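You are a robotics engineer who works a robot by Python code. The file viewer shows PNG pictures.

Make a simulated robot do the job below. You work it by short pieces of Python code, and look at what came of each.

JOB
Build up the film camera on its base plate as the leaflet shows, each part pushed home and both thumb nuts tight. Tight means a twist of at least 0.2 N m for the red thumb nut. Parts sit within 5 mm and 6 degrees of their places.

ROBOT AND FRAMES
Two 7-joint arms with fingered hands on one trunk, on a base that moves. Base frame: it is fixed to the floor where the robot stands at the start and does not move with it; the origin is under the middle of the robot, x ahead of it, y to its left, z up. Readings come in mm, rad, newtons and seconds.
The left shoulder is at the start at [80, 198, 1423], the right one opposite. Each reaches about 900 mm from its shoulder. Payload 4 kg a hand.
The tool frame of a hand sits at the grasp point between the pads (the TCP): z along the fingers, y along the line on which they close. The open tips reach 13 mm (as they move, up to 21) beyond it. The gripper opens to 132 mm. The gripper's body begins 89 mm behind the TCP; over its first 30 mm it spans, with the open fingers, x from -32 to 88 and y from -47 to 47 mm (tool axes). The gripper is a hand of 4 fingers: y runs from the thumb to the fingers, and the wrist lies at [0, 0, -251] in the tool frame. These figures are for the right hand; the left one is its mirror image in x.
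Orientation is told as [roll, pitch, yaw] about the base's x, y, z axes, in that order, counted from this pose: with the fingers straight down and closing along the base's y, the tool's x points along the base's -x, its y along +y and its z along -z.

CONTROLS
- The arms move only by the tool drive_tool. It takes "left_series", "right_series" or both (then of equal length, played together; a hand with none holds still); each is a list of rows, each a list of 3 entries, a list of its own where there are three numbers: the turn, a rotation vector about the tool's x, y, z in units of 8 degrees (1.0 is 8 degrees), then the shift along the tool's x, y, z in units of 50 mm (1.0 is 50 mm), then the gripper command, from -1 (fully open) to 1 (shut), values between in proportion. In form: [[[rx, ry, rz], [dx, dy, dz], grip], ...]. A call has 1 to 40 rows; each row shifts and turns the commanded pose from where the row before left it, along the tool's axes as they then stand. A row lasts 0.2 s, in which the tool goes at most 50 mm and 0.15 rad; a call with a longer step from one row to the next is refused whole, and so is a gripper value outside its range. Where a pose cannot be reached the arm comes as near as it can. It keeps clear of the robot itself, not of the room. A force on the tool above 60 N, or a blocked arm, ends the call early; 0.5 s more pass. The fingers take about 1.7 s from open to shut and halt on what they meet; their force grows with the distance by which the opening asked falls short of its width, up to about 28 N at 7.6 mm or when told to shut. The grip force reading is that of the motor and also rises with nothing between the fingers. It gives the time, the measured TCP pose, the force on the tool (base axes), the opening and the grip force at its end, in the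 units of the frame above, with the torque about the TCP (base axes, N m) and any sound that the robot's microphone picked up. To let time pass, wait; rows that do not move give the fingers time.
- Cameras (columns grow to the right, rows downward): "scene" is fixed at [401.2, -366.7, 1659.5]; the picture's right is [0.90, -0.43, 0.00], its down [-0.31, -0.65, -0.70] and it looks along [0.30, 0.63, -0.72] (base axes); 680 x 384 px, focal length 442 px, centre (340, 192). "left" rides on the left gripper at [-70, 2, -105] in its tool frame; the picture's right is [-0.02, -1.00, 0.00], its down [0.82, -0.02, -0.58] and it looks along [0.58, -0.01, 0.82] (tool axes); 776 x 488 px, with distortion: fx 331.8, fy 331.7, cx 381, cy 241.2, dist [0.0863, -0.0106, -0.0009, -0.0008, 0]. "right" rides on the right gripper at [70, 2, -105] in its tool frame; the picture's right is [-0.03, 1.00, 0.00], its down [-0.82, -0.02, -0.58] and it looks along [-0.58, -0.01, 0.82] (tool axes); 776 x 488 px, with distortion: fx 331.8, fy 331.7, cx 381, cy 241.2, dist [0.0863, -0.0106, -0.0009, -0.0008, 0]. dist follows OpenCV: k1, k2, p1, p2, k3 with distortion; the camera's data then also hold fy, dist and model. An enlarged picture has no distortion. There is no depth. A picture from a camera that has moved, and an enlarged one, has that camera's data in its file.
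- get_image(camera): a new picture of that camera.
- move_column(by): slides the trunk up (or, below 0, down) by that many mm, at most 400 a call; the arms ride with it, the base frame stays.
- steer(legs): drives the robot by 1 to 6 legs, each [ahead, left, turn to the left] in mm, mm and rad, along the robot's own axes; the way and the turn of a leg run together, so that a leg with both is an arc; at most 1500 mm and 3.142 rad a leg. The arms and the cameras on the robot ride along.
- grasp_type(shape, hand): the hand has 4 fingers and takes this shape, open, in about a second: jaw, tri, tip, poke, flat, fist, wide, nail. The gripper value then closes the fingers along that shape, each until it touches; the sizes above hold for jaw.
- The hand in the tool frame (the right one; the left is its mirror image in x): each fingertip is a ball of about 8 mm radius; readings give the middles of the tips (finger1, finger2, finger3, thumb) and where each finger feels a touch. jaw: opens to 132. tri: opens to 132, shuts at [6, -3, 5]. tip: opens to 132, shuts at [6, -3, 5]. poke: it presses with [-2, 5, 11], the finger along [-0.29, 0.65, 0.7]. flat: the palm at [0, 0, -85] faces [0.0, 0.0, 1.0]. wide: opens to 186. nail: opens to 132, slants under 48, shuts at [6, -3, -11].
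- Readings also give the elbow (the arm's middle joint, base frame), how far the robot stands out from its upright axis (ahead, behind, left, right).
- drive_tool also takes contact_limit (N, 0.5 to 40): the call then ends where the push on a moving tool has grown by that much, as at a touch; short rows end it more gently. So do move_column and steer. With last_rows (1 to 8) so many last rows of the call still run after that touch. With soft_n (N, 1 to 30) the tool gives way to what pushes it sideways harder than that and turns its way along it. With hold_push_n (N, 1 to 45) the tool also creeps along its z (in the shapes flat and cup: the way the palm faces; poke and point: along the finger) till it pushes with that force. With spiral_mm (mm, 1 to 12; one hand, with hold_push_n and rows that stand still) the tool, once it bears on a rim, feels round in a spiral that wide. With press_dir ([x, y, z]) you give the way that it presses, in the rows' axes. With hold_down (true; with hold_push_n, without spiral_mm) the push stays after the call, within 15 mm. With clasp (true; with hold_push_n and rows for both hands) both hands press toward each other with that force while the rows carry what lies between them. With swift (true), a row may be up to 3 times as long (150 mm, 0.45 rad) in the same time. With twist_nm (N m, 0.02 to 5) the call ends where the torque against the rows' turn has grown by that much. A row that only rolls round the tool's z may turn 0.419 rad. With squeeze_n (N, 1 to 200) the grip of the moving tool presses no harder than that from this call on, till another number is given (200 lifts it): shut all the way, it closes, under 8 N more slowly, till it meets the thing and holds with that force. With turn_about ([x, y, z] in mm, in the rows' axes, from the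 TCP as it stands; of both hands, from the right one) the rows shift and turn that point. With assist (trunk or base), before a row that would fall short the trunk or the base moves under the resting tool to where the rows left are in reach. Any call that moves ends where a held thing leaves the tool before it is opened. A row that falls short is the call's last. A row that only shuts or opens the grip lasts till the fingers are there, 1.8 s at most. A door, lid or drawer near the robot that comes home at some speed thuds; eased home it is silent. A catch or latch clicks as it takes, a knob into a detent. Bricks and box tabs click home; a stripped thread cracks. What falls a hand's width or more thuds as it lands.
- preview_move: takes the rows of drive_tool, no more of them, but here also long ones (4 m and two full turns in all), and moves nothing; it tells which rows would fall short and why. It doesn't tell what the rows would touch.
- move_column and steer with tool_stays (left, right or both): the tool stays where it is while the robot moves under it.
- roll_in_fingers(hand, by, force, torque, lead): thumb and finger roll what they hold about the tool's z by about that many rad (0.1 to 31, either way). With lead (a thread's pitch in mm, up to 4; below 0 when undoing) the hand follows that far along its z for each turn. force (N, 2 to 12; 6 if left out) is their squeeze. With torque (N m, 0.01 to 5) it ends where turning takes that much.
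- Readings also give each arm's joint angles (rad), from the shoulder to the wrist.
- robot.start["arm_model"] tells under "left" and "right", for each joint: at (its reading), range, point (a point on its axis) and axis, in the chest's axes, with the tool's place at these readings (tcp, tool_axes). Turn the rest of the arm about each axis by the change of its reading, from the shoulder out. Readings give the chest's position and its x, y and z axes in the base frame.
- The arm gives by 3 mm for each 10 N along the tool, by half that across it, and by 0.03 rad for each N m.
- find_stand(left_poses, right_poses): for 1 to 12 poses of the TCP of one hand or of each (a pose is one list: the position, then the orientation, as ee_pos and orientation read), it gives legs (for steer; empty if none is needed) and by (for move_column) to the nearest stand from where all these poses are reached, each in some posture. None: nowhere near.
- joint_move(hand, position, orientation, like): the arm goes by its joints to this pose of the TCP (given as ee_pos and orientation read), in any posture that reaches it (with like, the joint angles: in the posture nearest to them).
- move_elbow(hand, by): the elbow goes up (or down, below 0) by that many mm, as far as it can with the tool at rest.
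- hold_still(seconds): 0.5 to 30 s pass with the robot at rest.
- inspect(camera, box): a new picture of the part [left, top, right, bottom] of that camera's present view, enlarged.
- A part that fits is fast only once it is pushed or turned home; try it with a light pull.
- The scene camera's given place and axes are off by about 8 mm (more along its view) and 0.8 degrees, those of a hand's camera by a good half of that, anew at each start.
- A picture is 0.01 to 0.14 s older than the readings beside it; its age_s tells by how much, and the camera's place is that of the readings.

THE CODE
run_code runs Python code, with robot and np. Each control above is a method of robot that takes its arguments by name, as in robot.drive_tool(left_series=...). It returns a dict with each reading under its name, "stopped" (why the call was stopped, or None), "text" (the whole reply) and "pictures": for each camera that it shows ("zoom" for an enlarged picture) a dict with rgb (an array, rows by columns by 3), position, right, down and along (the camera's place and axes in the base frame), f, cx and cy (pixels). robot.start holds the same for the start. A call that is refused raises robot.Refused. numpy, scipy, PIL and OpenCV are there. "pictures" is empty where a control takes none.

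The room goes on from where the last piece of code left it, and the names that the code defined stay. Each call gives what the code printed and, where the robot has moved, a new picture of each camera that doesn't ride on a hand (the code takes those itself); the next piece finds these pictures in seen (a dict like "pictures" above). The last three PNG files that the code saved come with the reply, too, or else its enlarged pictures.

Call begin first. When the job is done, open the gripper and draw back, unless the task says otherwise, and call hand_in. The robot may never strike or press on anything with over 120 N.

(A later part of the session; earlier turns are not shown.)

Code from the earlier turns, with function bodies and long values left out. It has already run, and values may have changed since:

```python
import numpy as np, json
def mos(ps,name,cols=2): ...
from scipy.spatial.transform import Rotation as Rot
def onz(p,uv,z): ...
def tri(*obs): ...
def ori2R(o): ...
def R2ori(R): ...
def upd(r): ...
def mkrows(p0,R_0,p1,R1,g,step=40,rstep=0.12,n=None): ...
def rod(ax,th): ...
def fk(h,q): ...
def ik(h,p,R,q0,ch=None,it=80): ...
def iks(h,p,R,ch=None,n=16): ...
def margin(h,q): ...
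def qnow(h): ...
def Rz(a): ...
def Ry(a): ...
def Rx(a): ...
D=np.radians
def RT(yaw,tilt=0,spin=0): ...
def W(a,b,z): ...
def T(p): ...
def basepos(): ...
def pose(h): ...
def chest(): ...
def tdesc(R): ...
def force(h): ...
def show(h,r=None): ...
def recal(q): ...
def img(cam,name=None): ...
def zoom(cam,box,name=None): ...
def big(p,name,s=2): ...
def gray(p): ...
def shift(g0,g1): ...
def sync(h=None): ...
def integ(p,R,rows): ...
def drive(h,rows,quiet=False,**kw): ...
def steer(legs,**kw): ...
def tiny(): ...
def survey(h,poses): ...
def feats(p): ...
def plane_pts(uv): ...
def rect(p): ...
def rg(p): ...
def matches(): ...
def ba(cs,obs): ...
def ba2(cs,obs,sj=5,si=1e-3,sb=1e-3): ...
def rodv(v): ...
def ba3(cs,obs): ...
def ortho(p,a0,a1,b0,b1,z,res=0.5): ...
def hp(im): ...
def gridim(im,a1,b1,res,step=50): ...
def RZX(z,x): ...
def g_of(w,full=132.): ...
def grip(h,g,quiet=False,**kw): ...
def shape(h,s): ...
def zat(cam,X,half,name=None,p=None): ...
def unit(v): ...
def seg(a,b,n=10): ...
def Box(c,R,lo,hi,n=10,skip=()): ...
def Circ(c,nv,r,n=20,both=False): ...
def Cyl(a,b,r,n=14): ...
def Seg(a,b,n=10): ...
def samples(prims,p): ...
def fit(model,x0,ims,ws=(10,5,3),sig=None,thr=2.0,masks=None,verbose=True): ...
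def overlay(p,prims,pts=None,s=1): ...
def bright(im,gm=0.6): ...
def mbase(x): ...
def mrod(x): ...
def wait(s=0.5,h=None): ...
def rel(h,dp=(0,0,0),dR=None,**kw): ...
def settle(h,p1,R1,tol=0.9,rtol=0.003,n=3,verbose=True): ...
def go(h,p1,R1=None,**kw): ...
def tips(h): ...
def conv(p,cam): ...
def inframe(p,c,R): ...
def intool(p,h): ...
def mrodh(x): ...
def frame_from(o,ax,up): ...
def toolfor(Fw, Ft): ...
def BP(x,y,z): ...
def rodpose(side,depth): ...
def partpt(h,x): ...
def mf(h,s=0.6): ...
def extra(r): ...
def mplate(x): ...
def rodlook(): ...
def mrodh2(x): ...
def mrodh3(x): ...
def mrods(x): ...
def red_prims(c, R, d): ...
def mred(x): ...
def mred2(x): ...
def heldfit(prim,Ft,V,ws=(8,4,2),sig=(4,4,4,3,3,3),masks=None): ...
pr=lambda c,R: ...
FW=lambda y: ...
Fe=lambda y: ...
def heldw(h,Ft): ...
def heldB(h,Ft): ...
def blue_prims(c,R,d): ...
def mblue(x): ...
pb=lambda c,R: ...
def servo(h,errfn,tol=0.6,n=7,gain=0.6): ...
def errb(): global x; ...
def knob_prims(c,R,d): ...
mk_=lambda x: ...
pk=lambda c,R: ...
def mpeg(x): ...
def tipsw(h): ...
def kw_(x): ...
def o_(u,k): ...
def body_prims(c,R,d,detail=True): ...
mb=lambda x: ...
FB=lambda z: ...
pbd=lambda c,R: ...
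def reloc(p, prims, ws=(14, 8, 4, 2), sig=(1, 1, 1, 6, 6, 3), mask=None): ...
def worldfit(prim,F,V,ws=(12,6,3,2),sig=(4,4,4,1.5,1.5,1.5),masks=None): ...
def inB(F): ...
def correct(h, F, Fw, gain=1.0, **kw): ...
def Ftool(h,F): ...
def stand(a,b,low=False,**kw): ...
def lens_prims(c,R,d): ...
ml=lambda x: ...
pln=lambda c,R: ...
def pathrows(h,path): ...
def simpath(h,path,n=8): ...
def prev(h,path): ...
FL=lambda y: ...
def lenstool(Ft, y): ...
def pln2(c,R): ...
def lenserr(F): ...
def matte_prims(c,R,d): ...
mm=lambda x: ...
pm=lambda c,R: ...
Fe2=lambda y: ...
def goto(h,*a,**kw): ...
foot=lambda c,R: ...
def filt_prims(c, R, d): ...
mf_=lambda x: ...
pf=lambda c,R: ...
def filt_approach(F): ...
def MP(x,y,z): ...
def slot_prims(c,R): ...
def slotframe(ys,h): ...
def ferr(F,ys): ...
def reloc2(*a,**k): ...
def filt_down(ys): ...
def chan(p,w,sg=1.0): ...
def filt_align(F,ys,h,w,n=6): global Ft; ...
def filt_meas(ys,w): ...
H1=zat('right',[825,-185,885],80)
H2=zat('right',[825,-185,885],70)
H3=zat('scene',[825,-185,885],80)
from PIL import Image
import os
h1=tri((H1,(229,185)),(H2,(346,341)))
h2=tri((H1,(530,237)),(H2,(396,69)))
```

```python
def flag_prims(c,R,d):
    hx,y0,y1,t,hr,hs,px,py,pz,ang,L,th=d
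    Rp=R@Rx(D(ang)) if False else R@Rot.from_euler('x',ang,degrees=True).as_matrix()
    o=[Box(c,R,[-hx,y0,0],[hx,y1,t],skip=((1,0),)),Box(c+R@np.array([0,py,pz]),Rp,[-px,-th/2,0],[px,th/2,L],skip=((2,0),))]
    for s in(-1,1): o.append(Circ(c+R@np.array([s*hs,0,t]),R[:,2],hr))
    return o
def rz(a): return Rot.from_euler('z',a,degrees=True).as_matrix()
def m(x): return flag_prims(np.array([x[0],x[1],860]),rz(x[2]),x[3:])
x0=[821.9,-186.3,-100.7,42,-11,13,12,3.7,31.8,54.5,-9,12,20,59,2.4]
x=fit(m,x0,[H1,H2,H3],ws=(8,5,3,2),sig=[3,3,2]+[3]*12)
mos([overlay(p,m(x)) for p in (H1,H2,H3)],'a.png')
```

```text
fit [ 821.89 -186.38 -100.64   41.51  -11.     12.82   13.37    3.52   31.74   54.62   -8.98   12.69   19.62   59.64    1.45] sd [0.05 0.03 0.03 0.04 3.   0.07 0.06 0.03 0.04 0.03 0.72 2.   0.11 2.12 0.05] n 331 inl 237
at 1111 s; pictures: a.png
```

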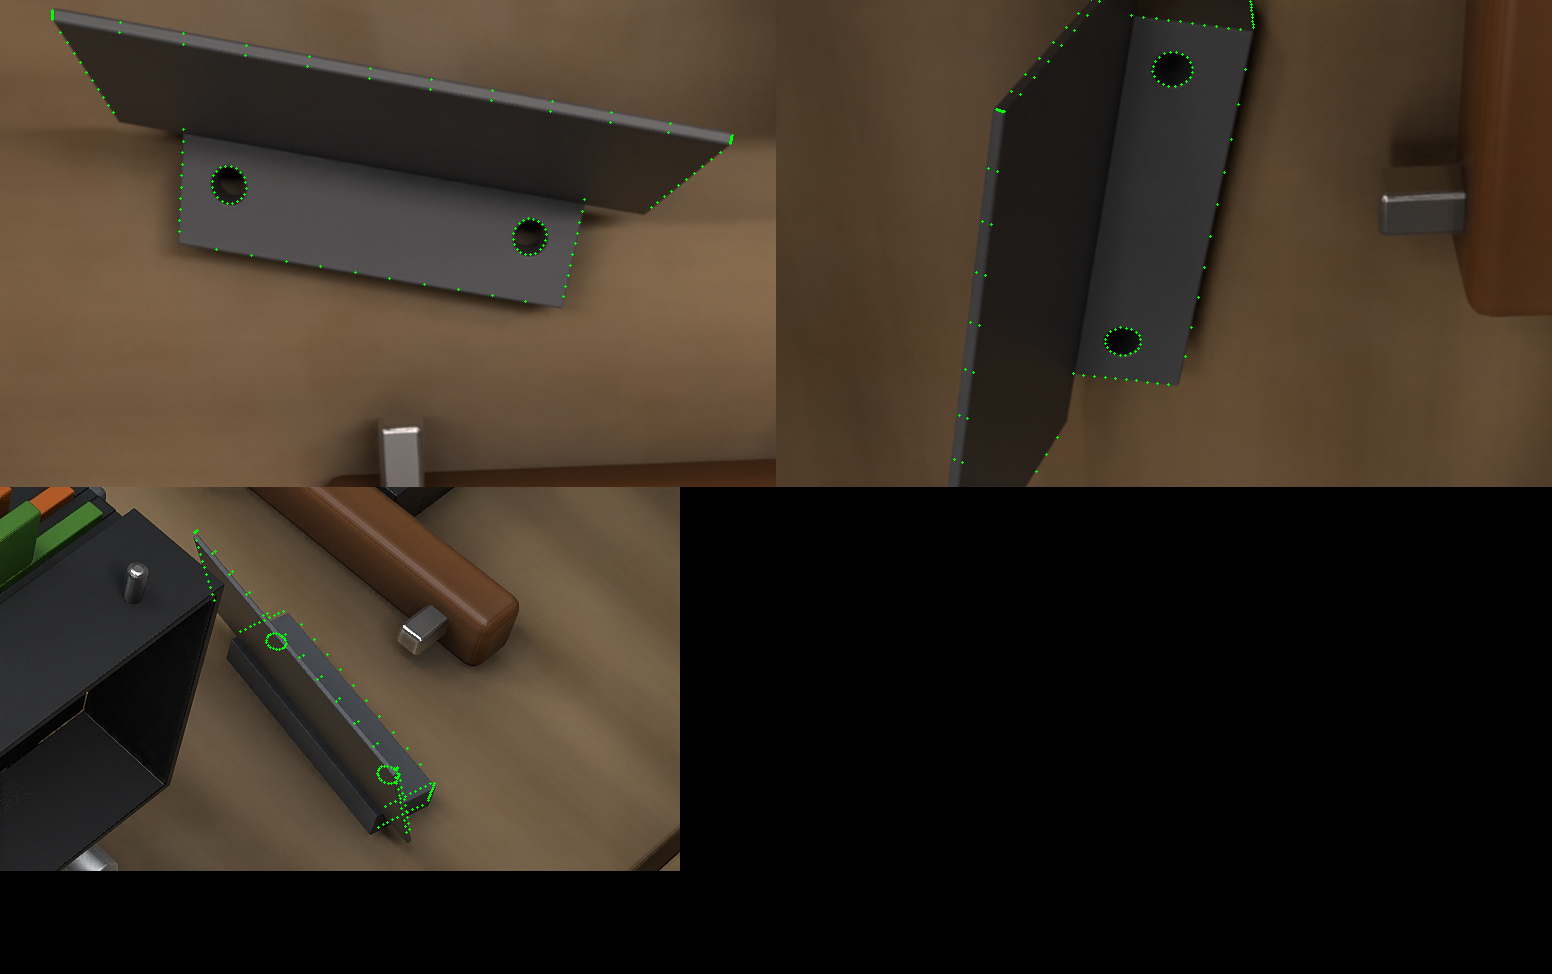

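```python
FLD=x[3:].copy();FLD[1]=-12.8;FLD[11]=2.0
FF=(np.array([x[0],x[1],860.]),rz(x[2]))
def flagp(c,R): return flag_prims(c,R,FLD)
s=tri((H1,(384,432)),(H2,(607,234)));print(s, FF[1].T@(s[0]-FF[0]))
s=tri((H1,(418,432)),(H2,(608,197)));print(s, FF[1].T@(s[0]-FF[0]))
print(onz(H1,(500,466),878), FF[1].T@(onz(H1,(500,466),878)-FF[0]))
sc=zoom('scene',[200,60,600,286],'a.png')
r=img('right','b.png'); l=img('left','c.png')
```

```text
(array([ 865.69, -187.39,  881.23]), [0.3, 0.3]) [-7.1  43.23 21.23]
(array([ 865.91, -179.7 ,  880.47]), [0.55, 0.55]) [-14.7   42.03  20.47]
[ 875.79 -161.13  878.  ] [-34.77  48.3   18.  ]
at 1111 s; pictures: a.png, b.png, c.png
```

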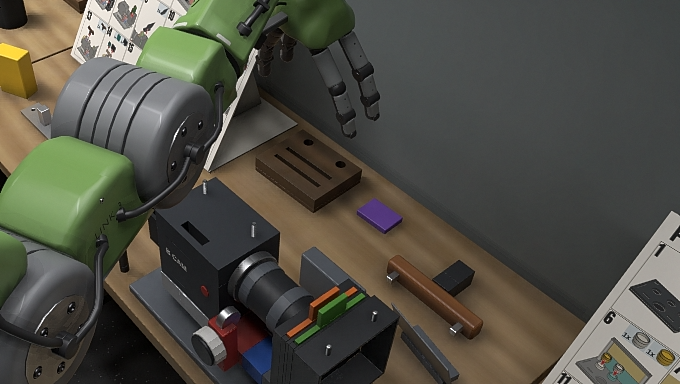

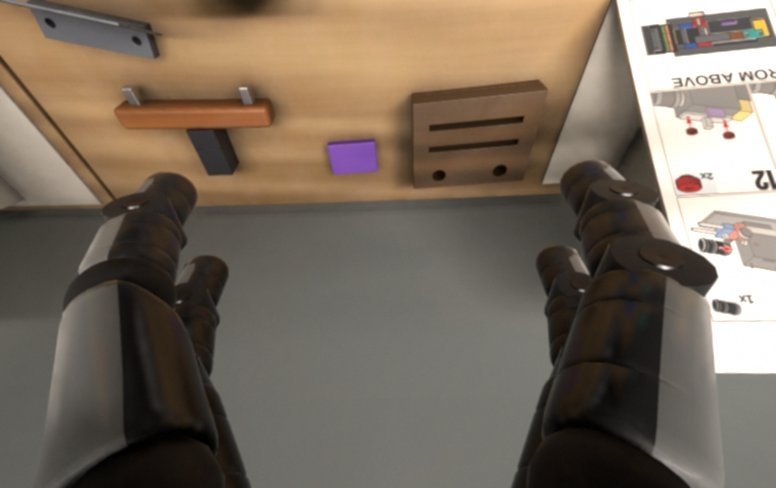

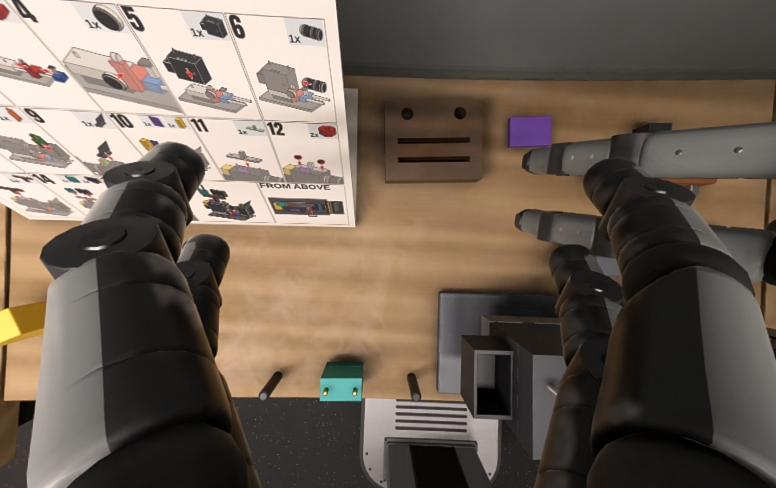

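```python
r=grip('right',1,squeeze_n=13);print(r['text'])
p,R=pose('right');print((np.array(tipsw('right'))-p)@R)
r=grip('right',g_of(46));p,R=pose('right');print((np.array(tipsw('right'))-p)@R)
Rg=RT(-100.64)
prev('right',[([830,-60,1130],RT(-50,10,0)),([825,-186,1050],Rg),([822,-186,874],Rg),([825,-186,1000],Rg),([850,-50,1050],RT(-50)),([820,90,1000],RT(0)),([820,90,874],RT(0))])
tiny()
```

```text
R t 1116.4 p [ 828.1   61.1 1130.9] z[0.175, -0.0, -0.985] y[0.001, 1.0, 0.0] F [-0.6 -1.  -0.2] M [ 0.03 -0.01  0.  ] op 0.0 gf 12.9 q [-0.43  0.45  1.04  0.46  2.27  2.23  1.18] el [ 509.  -66. 1300.] 
t: 1116.4
left_ee_pos: [724.3, 407.1, 1212.1]
left_orientation: [0.002, -0.608, 0.246]
left_force: [0.4, -0.2, 0.1]
left_mean force: [-0.04, -0.01, 0.09]
left_wrist_torque: [-0.04, 0.01, -0.01]
left_opening: 131.6
left_grasp_force: 0.1
left_shape: jaw
left_fingertips: [[-18.3, 74.4, 4.5], [18.1, 74.2, 4.6], [17.4, -74.5, 4.4], [-18.6, -74.1, 4.9]]
left_joint angles: [-0.017, -0.382, 1.609, 1.038, 0.663, -2.033, 2.269]
left_elbow: [331.0, 310.7, 1248.3]
right_ee_pos: [790.5, 254.1, 1130.9]
right_orientation: [0.0, -0.176, 0.236]
right_force: [-0.3, -1.1, -0.2]
right_mean force: [0.06, 0.08, 0.06]
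right_wrist_torque: [0.03, 0.0, 0.0]
right_opening: 0.0
right_grasp_force: 12.9
right_shape: jaw
right_fingertips: [[17.9, 4.8, 5.2], [-18.5, 5.8, 5.3], [-17.2, -5.5, 5.6], [18.4, -6.7, 4.9]]
right_joint angles: [-0.428, 0.45, 1.037, 0.461, 2.267, 2.234, 1.183]
right_elbow: [509.8, 55.3, 1299.8]
right joints allow a turn about the tool's z of: [2.094, -4.189]
trunk travel left (down, up): [-840.0, 0.0]
robot x, y, heading: [193.4, 77.8, 0.243]
stands out: [648.0, 275.0, 277.0, 287.0]
chest position: [198.8, 81.7, 1430.5]
chest axes: [[0.9713, 0.2377, -0.0026], [-0.2377, 0.9713, -0.0007], [0.0023, 0.0013, 1.0]]
stops so far: 7
[[ 17.9   4.8   5.2]
 [-18.5   5.8   5.3]
 [-17.2  -5.5   5.6]
 [ 18.4  -6.7   4.9]]
R t 1117.4 p [ 828.1   61.1 1130.9] z[0.175, -0.0, -0.985] y[0.001, 1.0, 0.0] F [ 0.3 -0.4  0.2] M [-0.02  0.03  0.01] op 45.9 gf 0.1 q [-0.43  0.45  1.04  0.46  2.27  2.23  1.18] el [ 509.  -66. 1300.] 
[[ 17.8  30.9   5. ]
 [-18.4  29.7   4.6]
 [-18.1 -30.4   5.3]
 [ 18.7 -31.1   4.9]]
  sim [ 830.  -60. 1130.] [-0.26  0.39  1.07  0.52  2.04  2.43  1.72] el [ 517. -104. 1291.] err 0.001
  sim [ 825. -186. 1050.] [0.04 0.39 0.78 0.71 2.23 2.41 2.37] el [ 524. -174. 1242.] err 0.000
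  sim [ 822. -186.  874.] [0.04 0.54 0.26 0.66 2.6  1.76 2.75] el [ 523. -174. 1195.] err 0.000
  sim [ 825. -186. 1000.] [0.04 0.41 0.62 0.77 2.34 2.25 2.48] el [ 520. -174. 1220.] err 0.000
  sim [ 850.  -50. 1050.] [-0.2   0.6   0.65  0.54  2.34  2.24  1.85] el [ 550. -112. 1271.] err 0.000
  sim [ 820.   90. 1000.] [-0.45  0.73  0.46  0.42  2.5   1.97  1.38] el [ 544.  -43. 1276.] err 0.000
  sim [820.  90. 874.] [-0.45  1.22 -0.29  0.18  2.79  1.28  1.67] el [ 574.  -29. 1301.] err 0.056
29 right hand would fall short: row 29 (row 29: the arm is stretched; short by 29.0 mm and 0.0 rad; the last pose is in reach with the trunk moved by -50.0 mm; with assist the robot looks for a place from which the rows are in reach)
at 1117 s; pictures: scene, t.png
```

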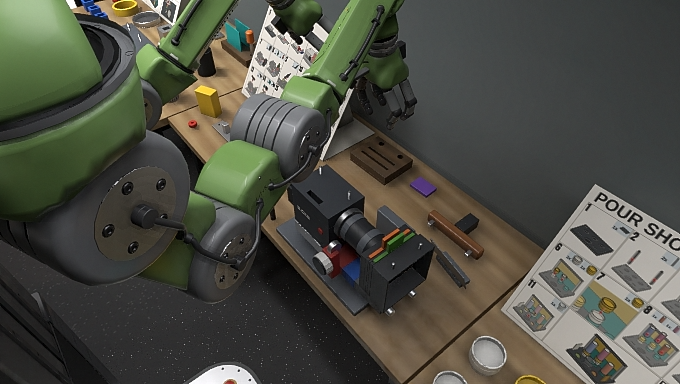

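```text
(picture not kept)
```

```python
stand(215,80)
sync('right');sync('left')
prev('right',[([830,-60,1130],RT(-50,10,0)),([825,-186,1050],Rg),([822,-186,874],Rg),([825,-186,1000],Rg),([850,-50,1050],RT(-50)),([820,85,1000],RT(0)),([820,85,874],RT(0))])
goto('right',[840,-60,1130],RT(-50,10,0),quiet=True)
goto('right',[830,-186,1090],Rg,quiet=True)
def FP(x,y,z,F=None):
    F=F or FF;return F[0]+F[1]@np.array([x,y,z],float)
go('right',FP(0,0,110),Rg);wait(0.5)
r=img('right');z1=zat('right',FP(0,0,20),85,p=r);s1=zat('scene',FP(0,0,60),130)
F2=worldfit(flagp,FF,[z1],ws=(8,4,2),sig=(3,3,0.3,.1,.1,2))
mos([overlay(z1,flagp(*F2)),r,s1],'a.png')
```

```text
base [219.17  78.36  -0.42] None chest [ 223.36   85.89 1430.  ]
  sim [ 830.  -60. 1130.] [-0.17  0.27  1.18  0.55  2.04  2.45  1.61] el [ 514.  -77. 1284.] err 0.000
  sim [ 825. -186. 1050.] [0.13 0.36 0.82 0.71 2.23 2.41 2.27] el [ 526. -145. 1242.] err 0.000
  sim [ 822. -186.  874.] [0.13 0.5  0.3  0.67 2.6  1.77 2.64] el [ 525. -145. 1192.] err 0.000
  sim [ 825. -186. 1000.] [0.13 0.37 0.66 0.76 2.34 2.25 2.38] el [ 522. -144. 1219.] err 0.000
  sim [ 850.  -50. 1050.] [-0.12  0.48  0.76  0.58  2.31  2.29  1.72] el [ 547.  -85. 1262.] err 0.000
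  sim [ 820.   85. 1000.] [-0.37  0.49  0.69  0.5   2.44  2.08  1.23] el [ 533.  -25. 1252.] err 0.000
  sim [820.  85. 874.] [-0.37  0.73  0.2   0.4   2.67  1.59  1.47] el [ 551.  -18. 1233.] err 0.001
29 every row is in reach
R t 1126.8 p [ 821.1 -185.5  968.4] z[-0.0, 0.003, -1.0] y[0.982, -0.186, -0.001] F [0.4 0.5 0.6] M [-0.01 -0.01  0.03] op 46.0 gf 0.1 q [0.13 0.39 0.53 0.84 2.38 2.19 2.43] el [ 514. -147. 1200.] 
fit [ 1.59 -1.39 -0.31  0.02 -0.11 -0.15] sd [0.05 0.06 0.17 0.09 0.07 0.07] n 106 inl 96
at 1127 s; pictures: scene, a.png
```

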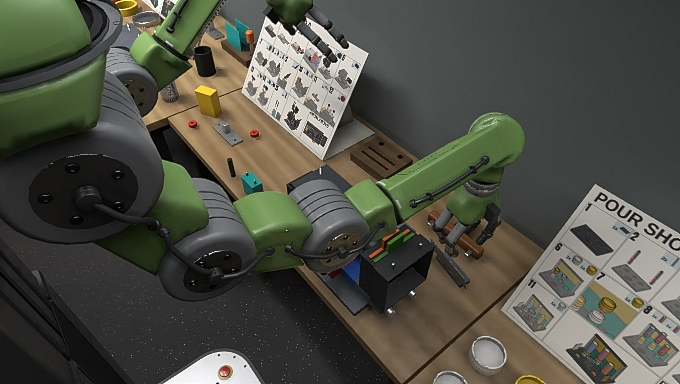

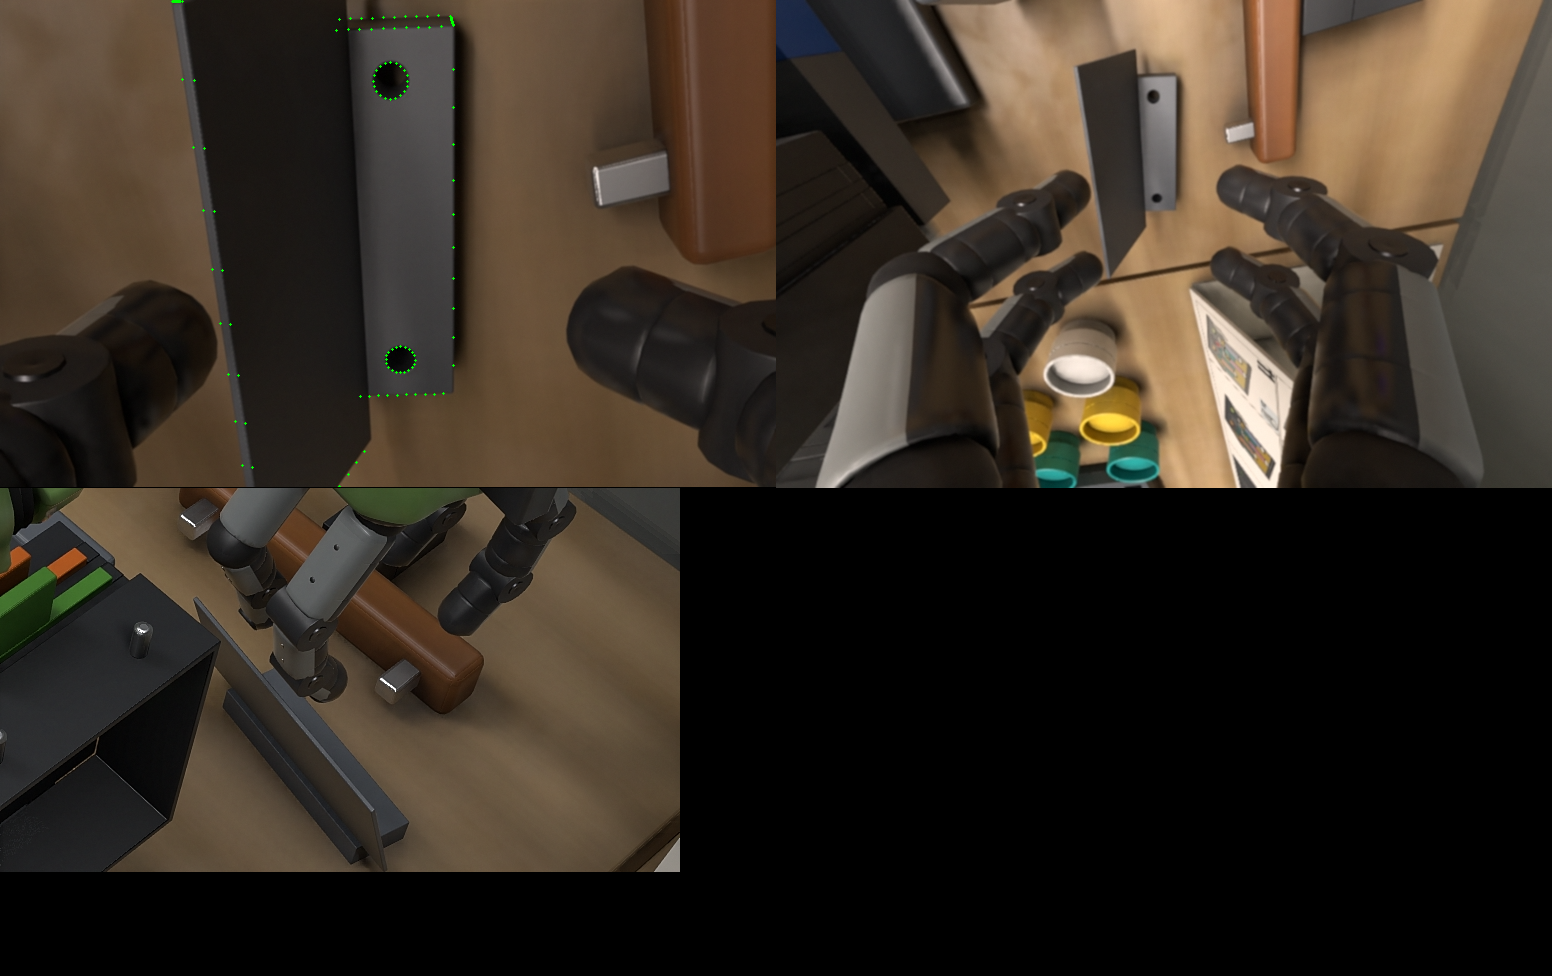

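```python
FF=(F2[0]*[1,1,0]+[0,0,860],rz(-100.75));Rg=RT(-100.75)
go('right',FP(19,-13,100),Rg)
r=goto('right',FP(19,-13,34),Rg,step=5,contact_limit=4);assert not r['stopped']
grip('right',g_of(35))
r=goto('right',FP(19,-3,32),Rg,step=3,contact_limit=4);assert not r['stopped']
settle('right',FP(19,-3,30),Rg);wait(0.5)
r=img('right');z1=zat('right',FP(10,0,10),70,p=r);s1=zat('scene',FP(0,0,30),110)
mos([overlay(z1,flagp(*FF),tipsw('right')),r,s1],'a.png');tiny()
```

```text
R t 1129.8 p [ 807.4 -203.9  958.6] z[0.006, -0.002, -1.0] y[0.983, -0.185, 0.006] F [-0.7 -0.2  0. ] M [-0.    0.03  0.01] op 46.0 gf 0.1 q [0.16 0.33 0.54 0.9  2.36 2.2  2.38] el [ 499. -154. 1187.] 
R t 1133.1 p [ 805.6 -206.9  894.3] z[0.006, -0.002, -1.0] y[0.983, -0.185, 0.006] F [ 0.5 -1.2 -0.2] M [ 0.03 -0.02 -0.01] op 46.0 gf 0.1 q [0.17 0.4  0.36 0.85 2.51 1.95 2.52] el [ 500. -154. 1172.] 
R t 1134.2 p [ 806.  -206.5  894.4] z[0.006, -0.002, -1.0] y[0.983, -0.185, 0.006] F [-0.2  0.5  0.5] M [-0.02  0.01  0.02] op 33.2 gf 0.1 q [0.17 0.4  0.35 0.85 2.51 1.95 2.52] el [ 500. -154. 1172.] 
R t 1135.3 p [ 817.5 -210.3  892.5] z[-0.0, 0.004, -1.0] y[0.982, -0.187, -0.001] F [ 0.8 -1.  -0.1] M [-0.01  0.02  0.01] op 33.8 gf 0.1 q [0.17 0.47 0.31 0.79 2.53 1.91 2.54] el [ 513. -155. 1183.] 
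R t 1137.1 p [ 817.9 -206.3  887.5] z[-0.005, 0.005, -1.0] y[0.982, -0.186, -0.006] F [ 0.3  0.5 -0.6] M [-0.05  0.02  0.04] op 33.8 gf 0.0 q [0.17 0.48 0.29 0.78 2.54 1.89 2.55] el [ 514. -157. 1186.]
at 1138 s; pictures: scene, a.png, t.png
```

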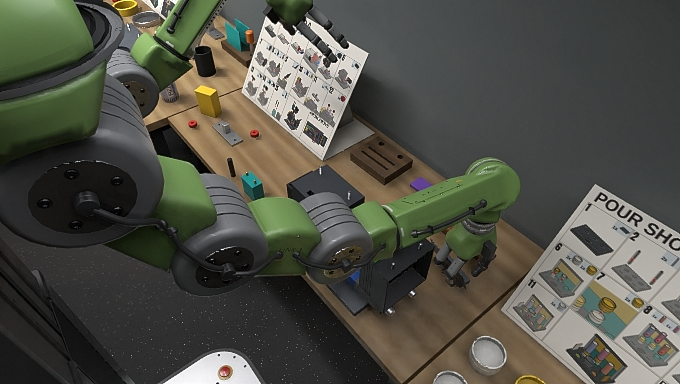

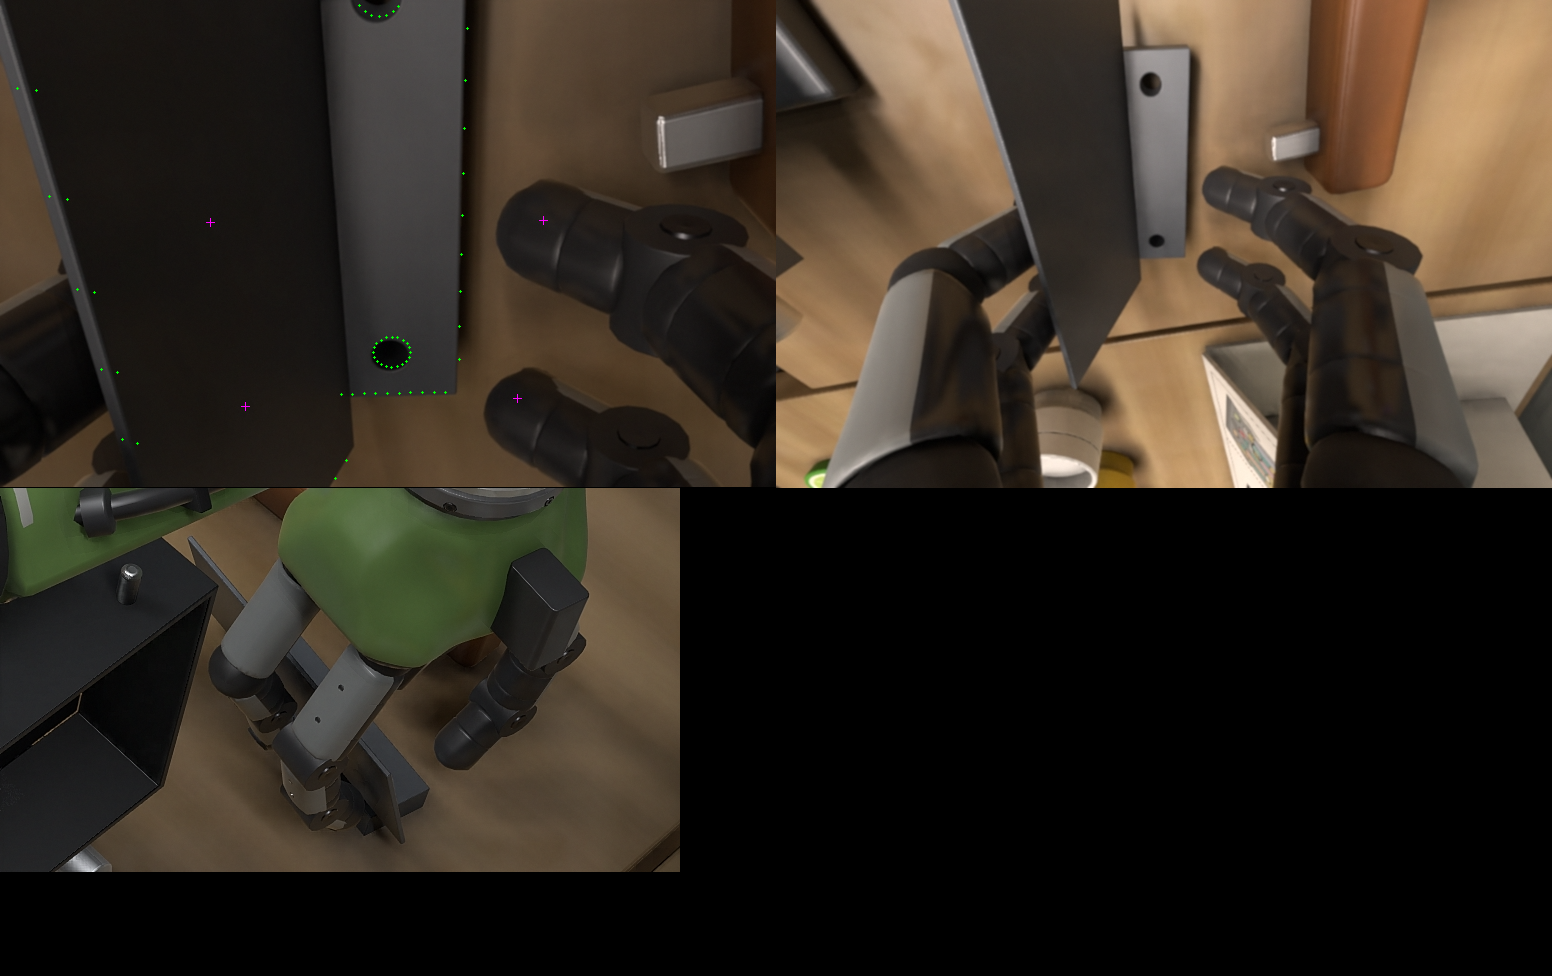

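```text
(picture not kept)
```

```python
r=rel('right',FP(18,-2,13.3)-pose('right')[0],step=2,contact_limit=4)
p,R=pose('right');print(FF[1].T@(p-FF[0]))
r=grip('right',1,squeeze_n=7);wait(0.5)
r=grip('right',1,squeeze_n=14);wait(0.5)
print((tipsw('right')-FF[0])@FF[1])
r=img('right');s1=zat('scene',FP(0,0,30),110)
mos([overlay(r,flagp(*FF),tipsw('right')),s1],'a.png');tiny()
```

```text
R t 1139.7 p [ 818.  -204.   875.6] z[-0.004, 0.004, -1.0] y[0.982, -0.188, -0.005] F [-0.2 -0.1  0.5] M [ 0.03 -0.01  0.  ] op 33.8 gf 0.0 q [0.16 0.51 0.26 0.75 2.57 1.84 2.58] el [ 519. -156. 1184.] 
[16.93 -2.39 15.6 ]
R t 1141.0 p [ 819.  -205.2  875.9] z[-0.004, 0.003, -1.0] y[0.982, -0.186, -0.004] F [ 0.3 -0.4  0.3] M [ 0.   -0.03  0.01] op 21.1 gf 6.6 q [0.16 0.51 0.26 0.75 2.57 1.83 2.58] el [ 520. -153. 1181.] 
R t 1142.1 p [ 818.9 -205.2  876. ] z[-0.004, 0.003, -1.0] y[0.982, -0.186, -0.004] F [0.1 0.3 0.2] M [-0.02 -0.01  0.  ] op 21.4 gf 14.2 q [0.16 0.51 0.26 0.75 2.57 1.83 2.58] el [ 520. -153. 1181.] 
[[ -0.12  17.34  11.36]
 [ 35.98  17.75  11.59]
 [ 35.49 -19.86  11.14]
 [ -1.32 -18.46  11.01]]
at 1143 s; pictures: scene, a.png, t.png
```

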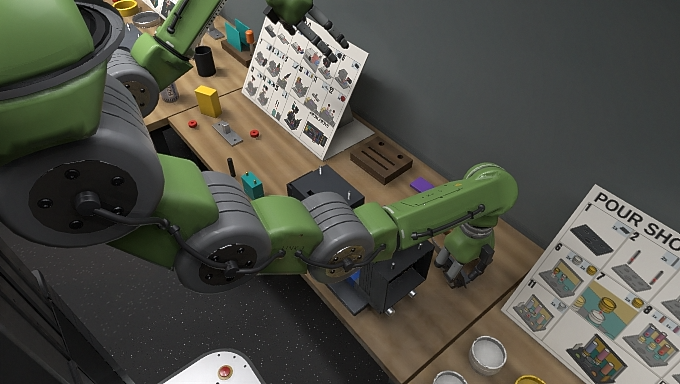

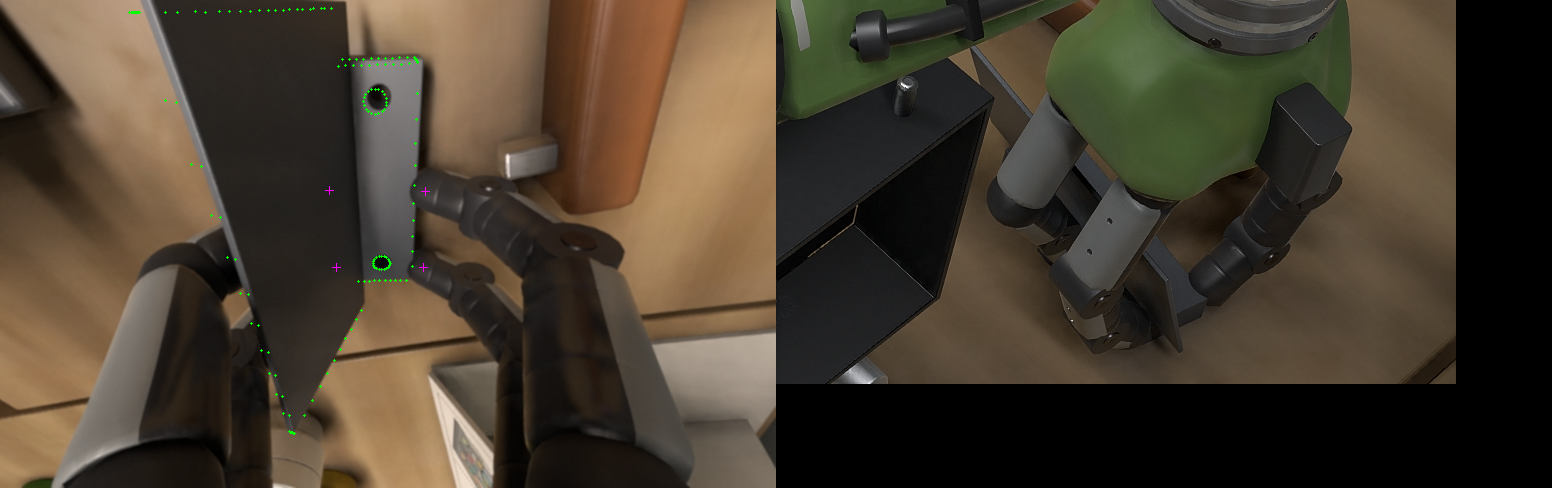

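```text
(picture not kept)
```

```python
grip('right',g_of(31),quiet=True);wait(0.3)
r=rel('right',[0,0,-3.3],step=1.5,contact_limit=3)
print((tipsw('right')-FF[0])@FF[1])
if ((tipsw('right')-FF[0])@FF[1])[:,2].mean()>9.3 and not r['stopped']:
    r=rel('right',[0,0,-1.5],step=1.5,contact_limit=3)
r=grip('right',1,squeeze_n=7);wait(0.5)
r=grip('right',1,squeeze_n=14);wait(0.5)
print((tipsw('right')-FF[0])@FF[1])
rel('right',[0,0,15],step=4);wait(0.5);print(mf('right'))
r=img('right');s1=zat('scene',FP(0,0,30),110)
F2=worldfit(flagp,(FF[0]+[0,0,14],FF[1]),[r],ws=(10,5,2),sig=(3,3,3,4,4,4))
mos([overlay(r,flagp(*F2),tipsw('right')),s1],'a.png');tiny()
```

```text
Traceback (most recent call last):
  File "code139", line 1, in <module>
    grip('right',g_of(31),quiet=True);wait(0.3)
                                      ~~~~^^^^^
  File "code29", line 2, in wait
    r=upd(robot.hold_still(seconds=s))
          ~~~~~~~~~~~~~~~~^^^^^^^^^^^
Refused: 0.3 is not a number from 0.5 to 30
at 1144 s; pictures: scene
```

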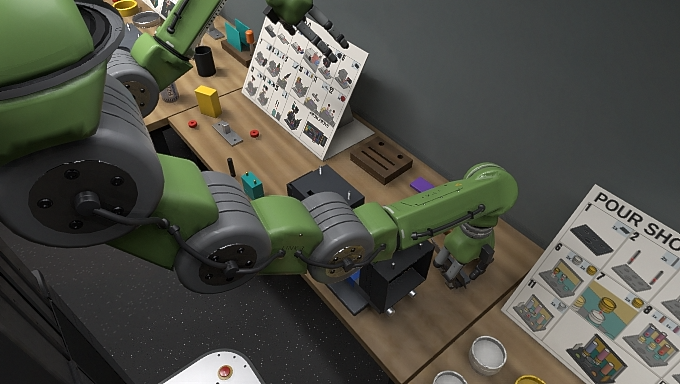

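```python
r=rel('right',[0,0,-3.3],step=1.5,contact_limit=3)
print((tipsw('right')-FF[0])@FF[1])
if ((tipsw('right')-FF[0])@FF[1])[:,2].mean()>9.3 and not r['stopped']:
    r=rel('right',[0,0,-1.5],step=1.5,contact_limit=3)
r=grip('right',1,squeeze_n=7);wait(0.5)
r=grip('right',1,squeeze_n=14);wait(0.5)
print((tipsw('right')-FF[0])@FF[1])
rel('right',[0,0,15],step=4);wait(0.5);print(mf('right'))
r=img('right');s1=zat('scene',FP(0,0,30),110)
F2=worldfit(flagp,(FF[0]+[0,0,14],FF[1]),[r],ws=(10,5,2),sig=(3,3,3,4,4,4))
mos([overlay(r,flagp(*F2),tipsw('right')),s1],'a.png');tiny()
```

```text
R t 1145.2 p [ 818.5 -203.7  874.2] z[-0.004, 0.003, -1.0] y[0.982, -0.186, -0.004] F [-0.8 -0.3  0.5] M [-0.01  0.02  0.  ] op 30.1 gf 0.1 q [0.16 0.52 0.25 0.75 2.57 1.83 2.59] el [ 518. -156. 1180.] STOP stopped in row 3 (right hand): the force on the tool changed by as much as was asked; the commanded pose now lies on the row's line, as far along as the tool got
[[ -0.56  21.31   8.84]
 [ 34.94  20.51   9.07]
 [ 34.64 -26.19   9.56]
 [ -2.06 -24.19   9.33]]
R t 1146.1 p [ 818.4 -203.5  874. ] z[-0.004, 0.003, -1.0] y[0.982, -0.186, -0.004] F [ 0.3 -1.  -0.1] M [ 0.01 -0.01 -0.01] op 23.0 gf 6.8 q [0.16 0.52 0.25 0.74 2.57 1.83 2.59] el [ 518. -156. 1180.] 
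R t 1147.3 p [ 818.5 -203.6  873.9] z[-0.004, 0.003, -1.0] y[0.982, -0.186, -0.004] F [ 0.3 -0.1  0.3] M [-0.05 -0.01  0.03] op 21.8 gf 14.1 q [0.16 0.52 0.25 0.74 2.57 1.83 2.59] el [ 518. -156. 1180.] 
[[ -1.46  17.02   9.46]
 [ 34.34  15.62   9.79]
 [ 34.54 -20.18   9.24]
 [ -2.46 -18.98   9.21]]
R t 1149.0 p [ 818.9 -206.4  888.4] z[-0.004, 0.003, -1.0] y[0.982, -0.186, -0.004] F [-0.5  0.8 -0.6] M [-0.03 -0.02  0.  ] op 21.7 gf 13.7 q [0.16 0.49 0.29 0.77 2.54 1.89 2.56] el [ 518. -154. 1181.] 
[ 0.04 -0.03 -0.49]
fit [ 0.27 -1.47  0.08 -0.47 -0.35 -1.67] sd [0.09 0.09 0.12 0.23 0.14 0.1 ] n 127 inl 118
at 1150 s; pictures: scene, a.png, t.png
```

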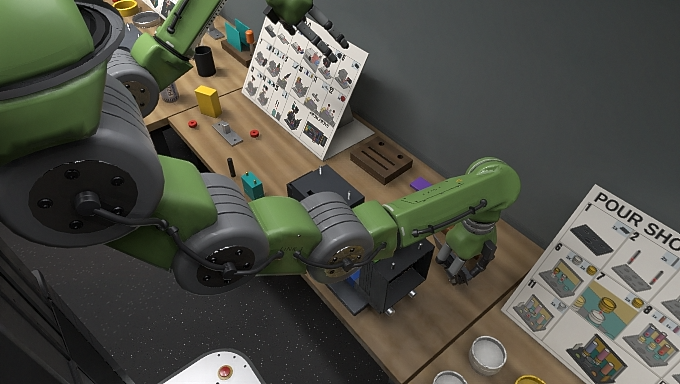

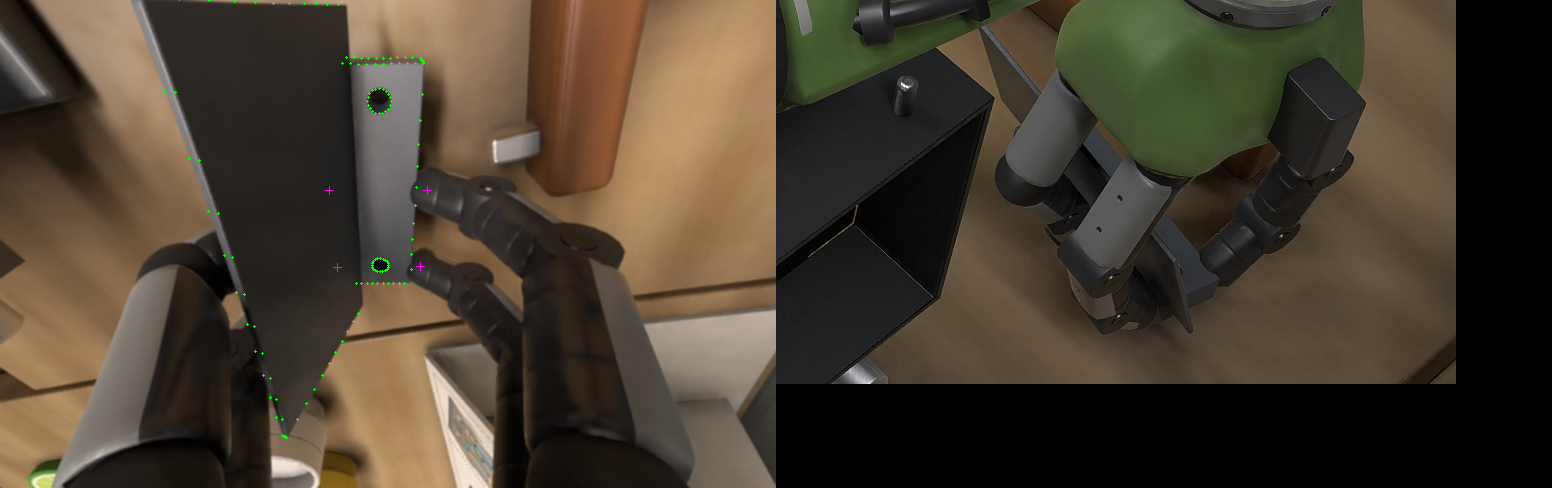

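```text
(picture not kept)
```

```python
Ft=Ftool('right',F2)
goto('right',[840,-200,1000],step=15,quiet=True)
goto('right',[855,-50,1020],RT(-55),step=20,rstep=0.08,quiet=True)
pt,Rt=toolfor((np.array([812,85,860.]),np.eye(3)),Ft)
goto('right',pt+[0,0,130],Rt,step=20,rstep=0.08)
go('right',pt+[0,0,25],Rt,step=15);wait(0.5)
r=img('right');F3=worldfit(flagp,heldw('right',Ft),[r],ws=(8,4,2),sig=(3,3,3,4,4,4))
mos([overlay(r,flagp(*F3),tipsw('right'))],'a.png',1);tiny()
```

```text
R t 1158.1 p [ 827.9   81.9 1003.9] z[-0.007, -0.019, -1.0] y[-0.022, 1.0, -0.019] F [-0.2 -0.5 -1.5] M [ 0.02 -0.    0.02] op 19.8 gf 13.9 q [-0.37  0.59  0.53  0.58  2.4   2.13  1.18] el [ 538.  -25. 1250.] 
R t 1161.5 p [829.3  83.9 899.6] z[-0.008, -0.017, -1.0] y[-0.034, 0.999, -0.017] F [-0.3  0.6 -0.6] M [ 0.   -0.04  0.  ] op 20.0 gf 14.0 q [-0.37  0.78  0.15  0.5   2.6   1.72  1.38] el [ 550.  -19. 1234.] 
fit [ 4.52  0.58 -7.39  4.48 -5.59  1.4 ] sd [0.13 0.15 0.27 0.33 0.46 0.17] n 103 inl 60
at 1162 s; pictures: scene, a.png, t.png
```

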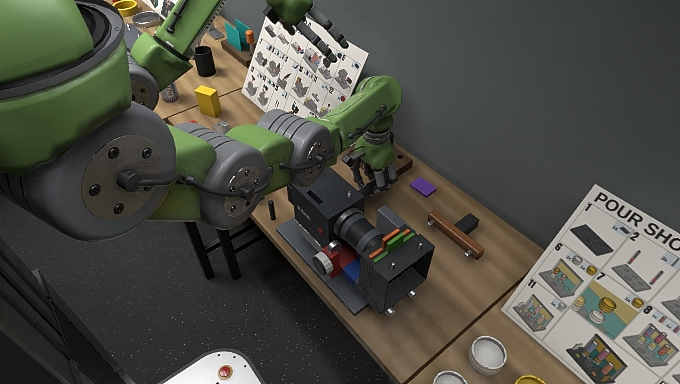

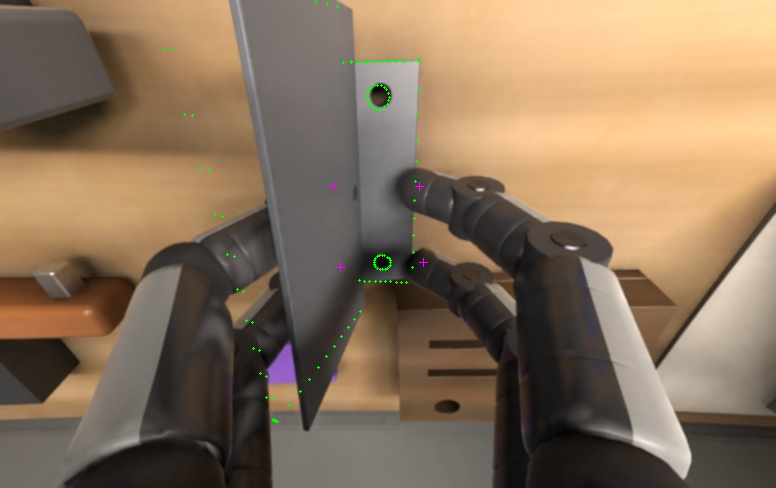

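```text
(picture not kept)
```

```python
r=rel('right',[0,0,-24],step=4,contact_limit=3)
wait(0.5);print(mf('right'),tipsw('right'))
r=img('right');F3=worldfit(flagp,(np.array([814,85,860.]),np.eye(3)),[r],ws=(25,12,6,3,2),sig=(5,5,2,8,3,4))
mos([overlay(r,flagp(*F3),tipsw('right'))],'a.png',1);tiny()
```

```text
R t 1163.7 p [829.6  84.5 885.6] z[-0.011, -0.013, -1.0] y[-0.034, 0.999, -0.013] F [-0.6  0.4  1.5] M [0.04 0.09 0.01] op 17.2 gf 13.6 q [-0.37  0.84  0.07  0.45  2.64  1.64  1.42] el [ 557.  -18. 1237.] STOP stopped in row 6 (right hand): the force on the tool changed by as much as was asked; the commanded pose now lies on the row's line, as far along as the tool got
[ 0.26 -0.21  0.54] [[811.92  85.28 888.14]
 [847.02 101.88 881.12]
 [848.02  69.3  881.74]
 [810.82  72.27 883.42]]
fit [ 1.42  2.87 -1.12 -0.02 -4.65 -0.14] sd [0.1  0.12 0.17 0.2  0.42 0.15] n 109 inl 75
at 1165 s; pictures: scene, a.png, t.png
```

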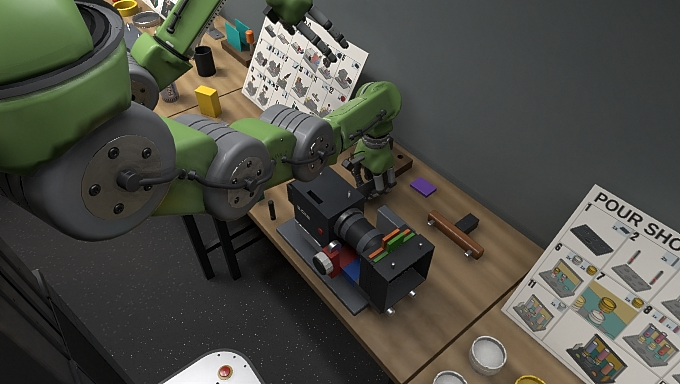

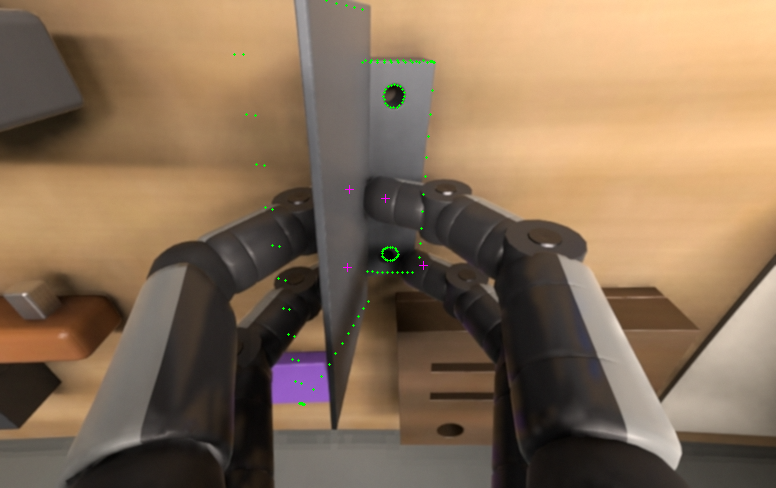

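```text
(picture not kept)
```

```python
rows=[[[0,0,0],[0,0,0],float(g_of(w))] for w in np.arange(4,40,3.2)]
r=drive('right',rows);wait(0.5);print(tipsw('right'))
r=img('right');F3=worldfit(flagp,(np.array([814,86,860.]),np.eye(3)),[r],ws=(25,12,6,3,2),sig=(5,5,0.3,.3,.3,4))
mos([overlay(r,flagp(*F3),tipsw('right'))],'a.png',1);tiny()
```

```text
R t 1168.1 p [829.5  84.4 884.7] z[-0.008, -0.015, -1.0] y[-0.033, 0.999, -0.015] F [-0.2 -0.3 -0.2] M [0.   0.02 0.  ] op 38.7 gf 0.0 q [-0.37  0.83  0.08  0.45  2.64  1.64  1.42] el [ 556.  -19. 1239.] 
[[811.36 111.52 878.62]
 [846.44 112.99 879.94]
 [847.62  58.37 878.46]
 [811.44  57.31 879.95]]
fit [-1.48  5.06 -0.54  0.15  0.04 -3.79] sd [0.07 0.09 0.12 0.12 0.2  0.09] n 126 inl 112
at 1169 s; pictures: scene, a.png, t.png
```

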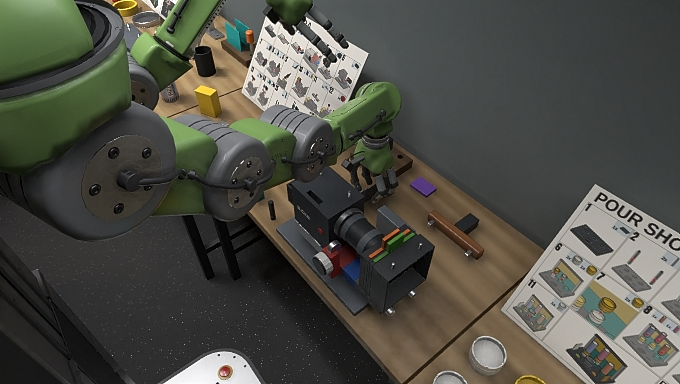

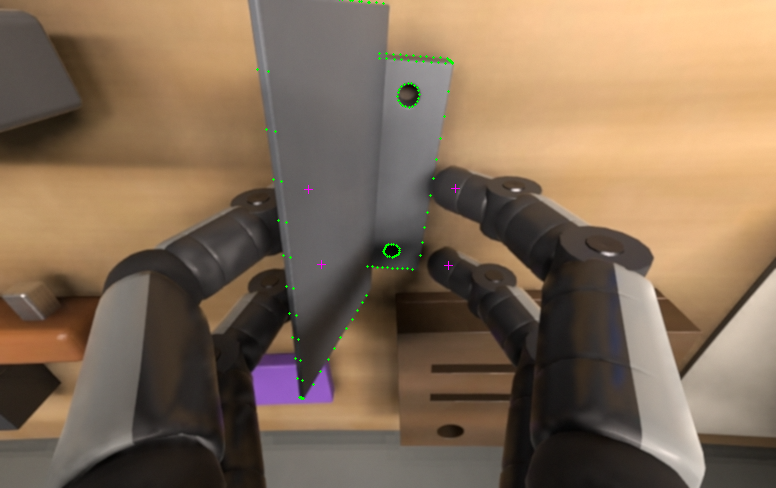

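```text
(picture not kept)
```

```python
FF=(F3[0]*[1,1,0]+[0,0,860],rz(-3.79))
def rx(a): return Rot.from_euler('x',a,degrees=True).as_matrix()
def ry(a): return Rot.from_euler('y',a,degrees=True).as_matrix()
Rpl=FF[1]@rx(19.62);Rg=Rpl@RT(0,10,0)
tipc=FP(0,FLD[7],FLD[8])+Rpl[:,2]*34;pg=tipc-Rg[:,2]*5
up=Rpl[:,2]
p=pose('right')[0]
r=rel('right',FF[1]@np.array([0,-2,12]),step=4,contact_limit=3);assert not r['stopped']
r=goto('right',pg+[8,0,0],step=4,contact_limit=3);assert not r['stopped']
r=goto('right',pg,Rg,step=4,rstep=0.05,contact_limit=4);assert not r['stopped']
settle('right',pg,Rg);wait(.5)
r=img('right');F3=worldfit(flagp,FF,[r],ws=(8,4,2),sig=(5,5,0.3,.3,.3,4))
print((tipsw('right')-tipc)@Rpl)
mos([overlay(r,flagp(*F3),tipsw('right'))],'a.png',1);tiny()
```

```text
R t 1169.8 p [828.4  81.3 896.6] z[-0.006, -0.015, -1.0] y[-0.033, 0.999, -0.015] F [0.7 0.8 0.1] M [ 0.02 -0.    0.01] op 39.1 gf 0.0 q [-0.37  0.77  0.15  0.5   2.61  1.71  1.38] el [ 553.  -20. 1231.] 
R t 1171.4 p [816.3  68.4 908.7] z[-0.006, -0.013, -1.0] y[-0.033, 0.999, -0.013] F [-0.2 -0.1  0.2] M [ 0.02 -0.   -0.03] op 39.1 gf 0.1 q [-0.35  0.6   0.31  0.63  2.54  1.86  1.3 ] el [ 532.  -34. 1207.] 
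R t 1174.5 p [809.   66.  908.3] z[0.171, 0.292, -0.941] y[0.059, 0.95, 0.306] F [0.7 0.8 0.1] M [-0.03  0.1   0.01] op 39.1 gf 0.0 q [-0.24  0.26  0.37  1.08  2.83  1.78  1.35] el [ 467.  -77. 1137.] STOP stopped in row 9 (right hand): the force on the tool changed by as much as was asked; the commanded pose now lies on the row's line, as far along as the tool got
Traceback (most recent call last):
  File "code144", line 10, in <module>
    r=goto('right',pg,Rg,step=4,rstep=0.05,contact_limit=4);assert not r['stopped']
                                                                   ^^^^^^^^^^^^^^^^
AssertionError
at 1175 s; pictures: scene
```

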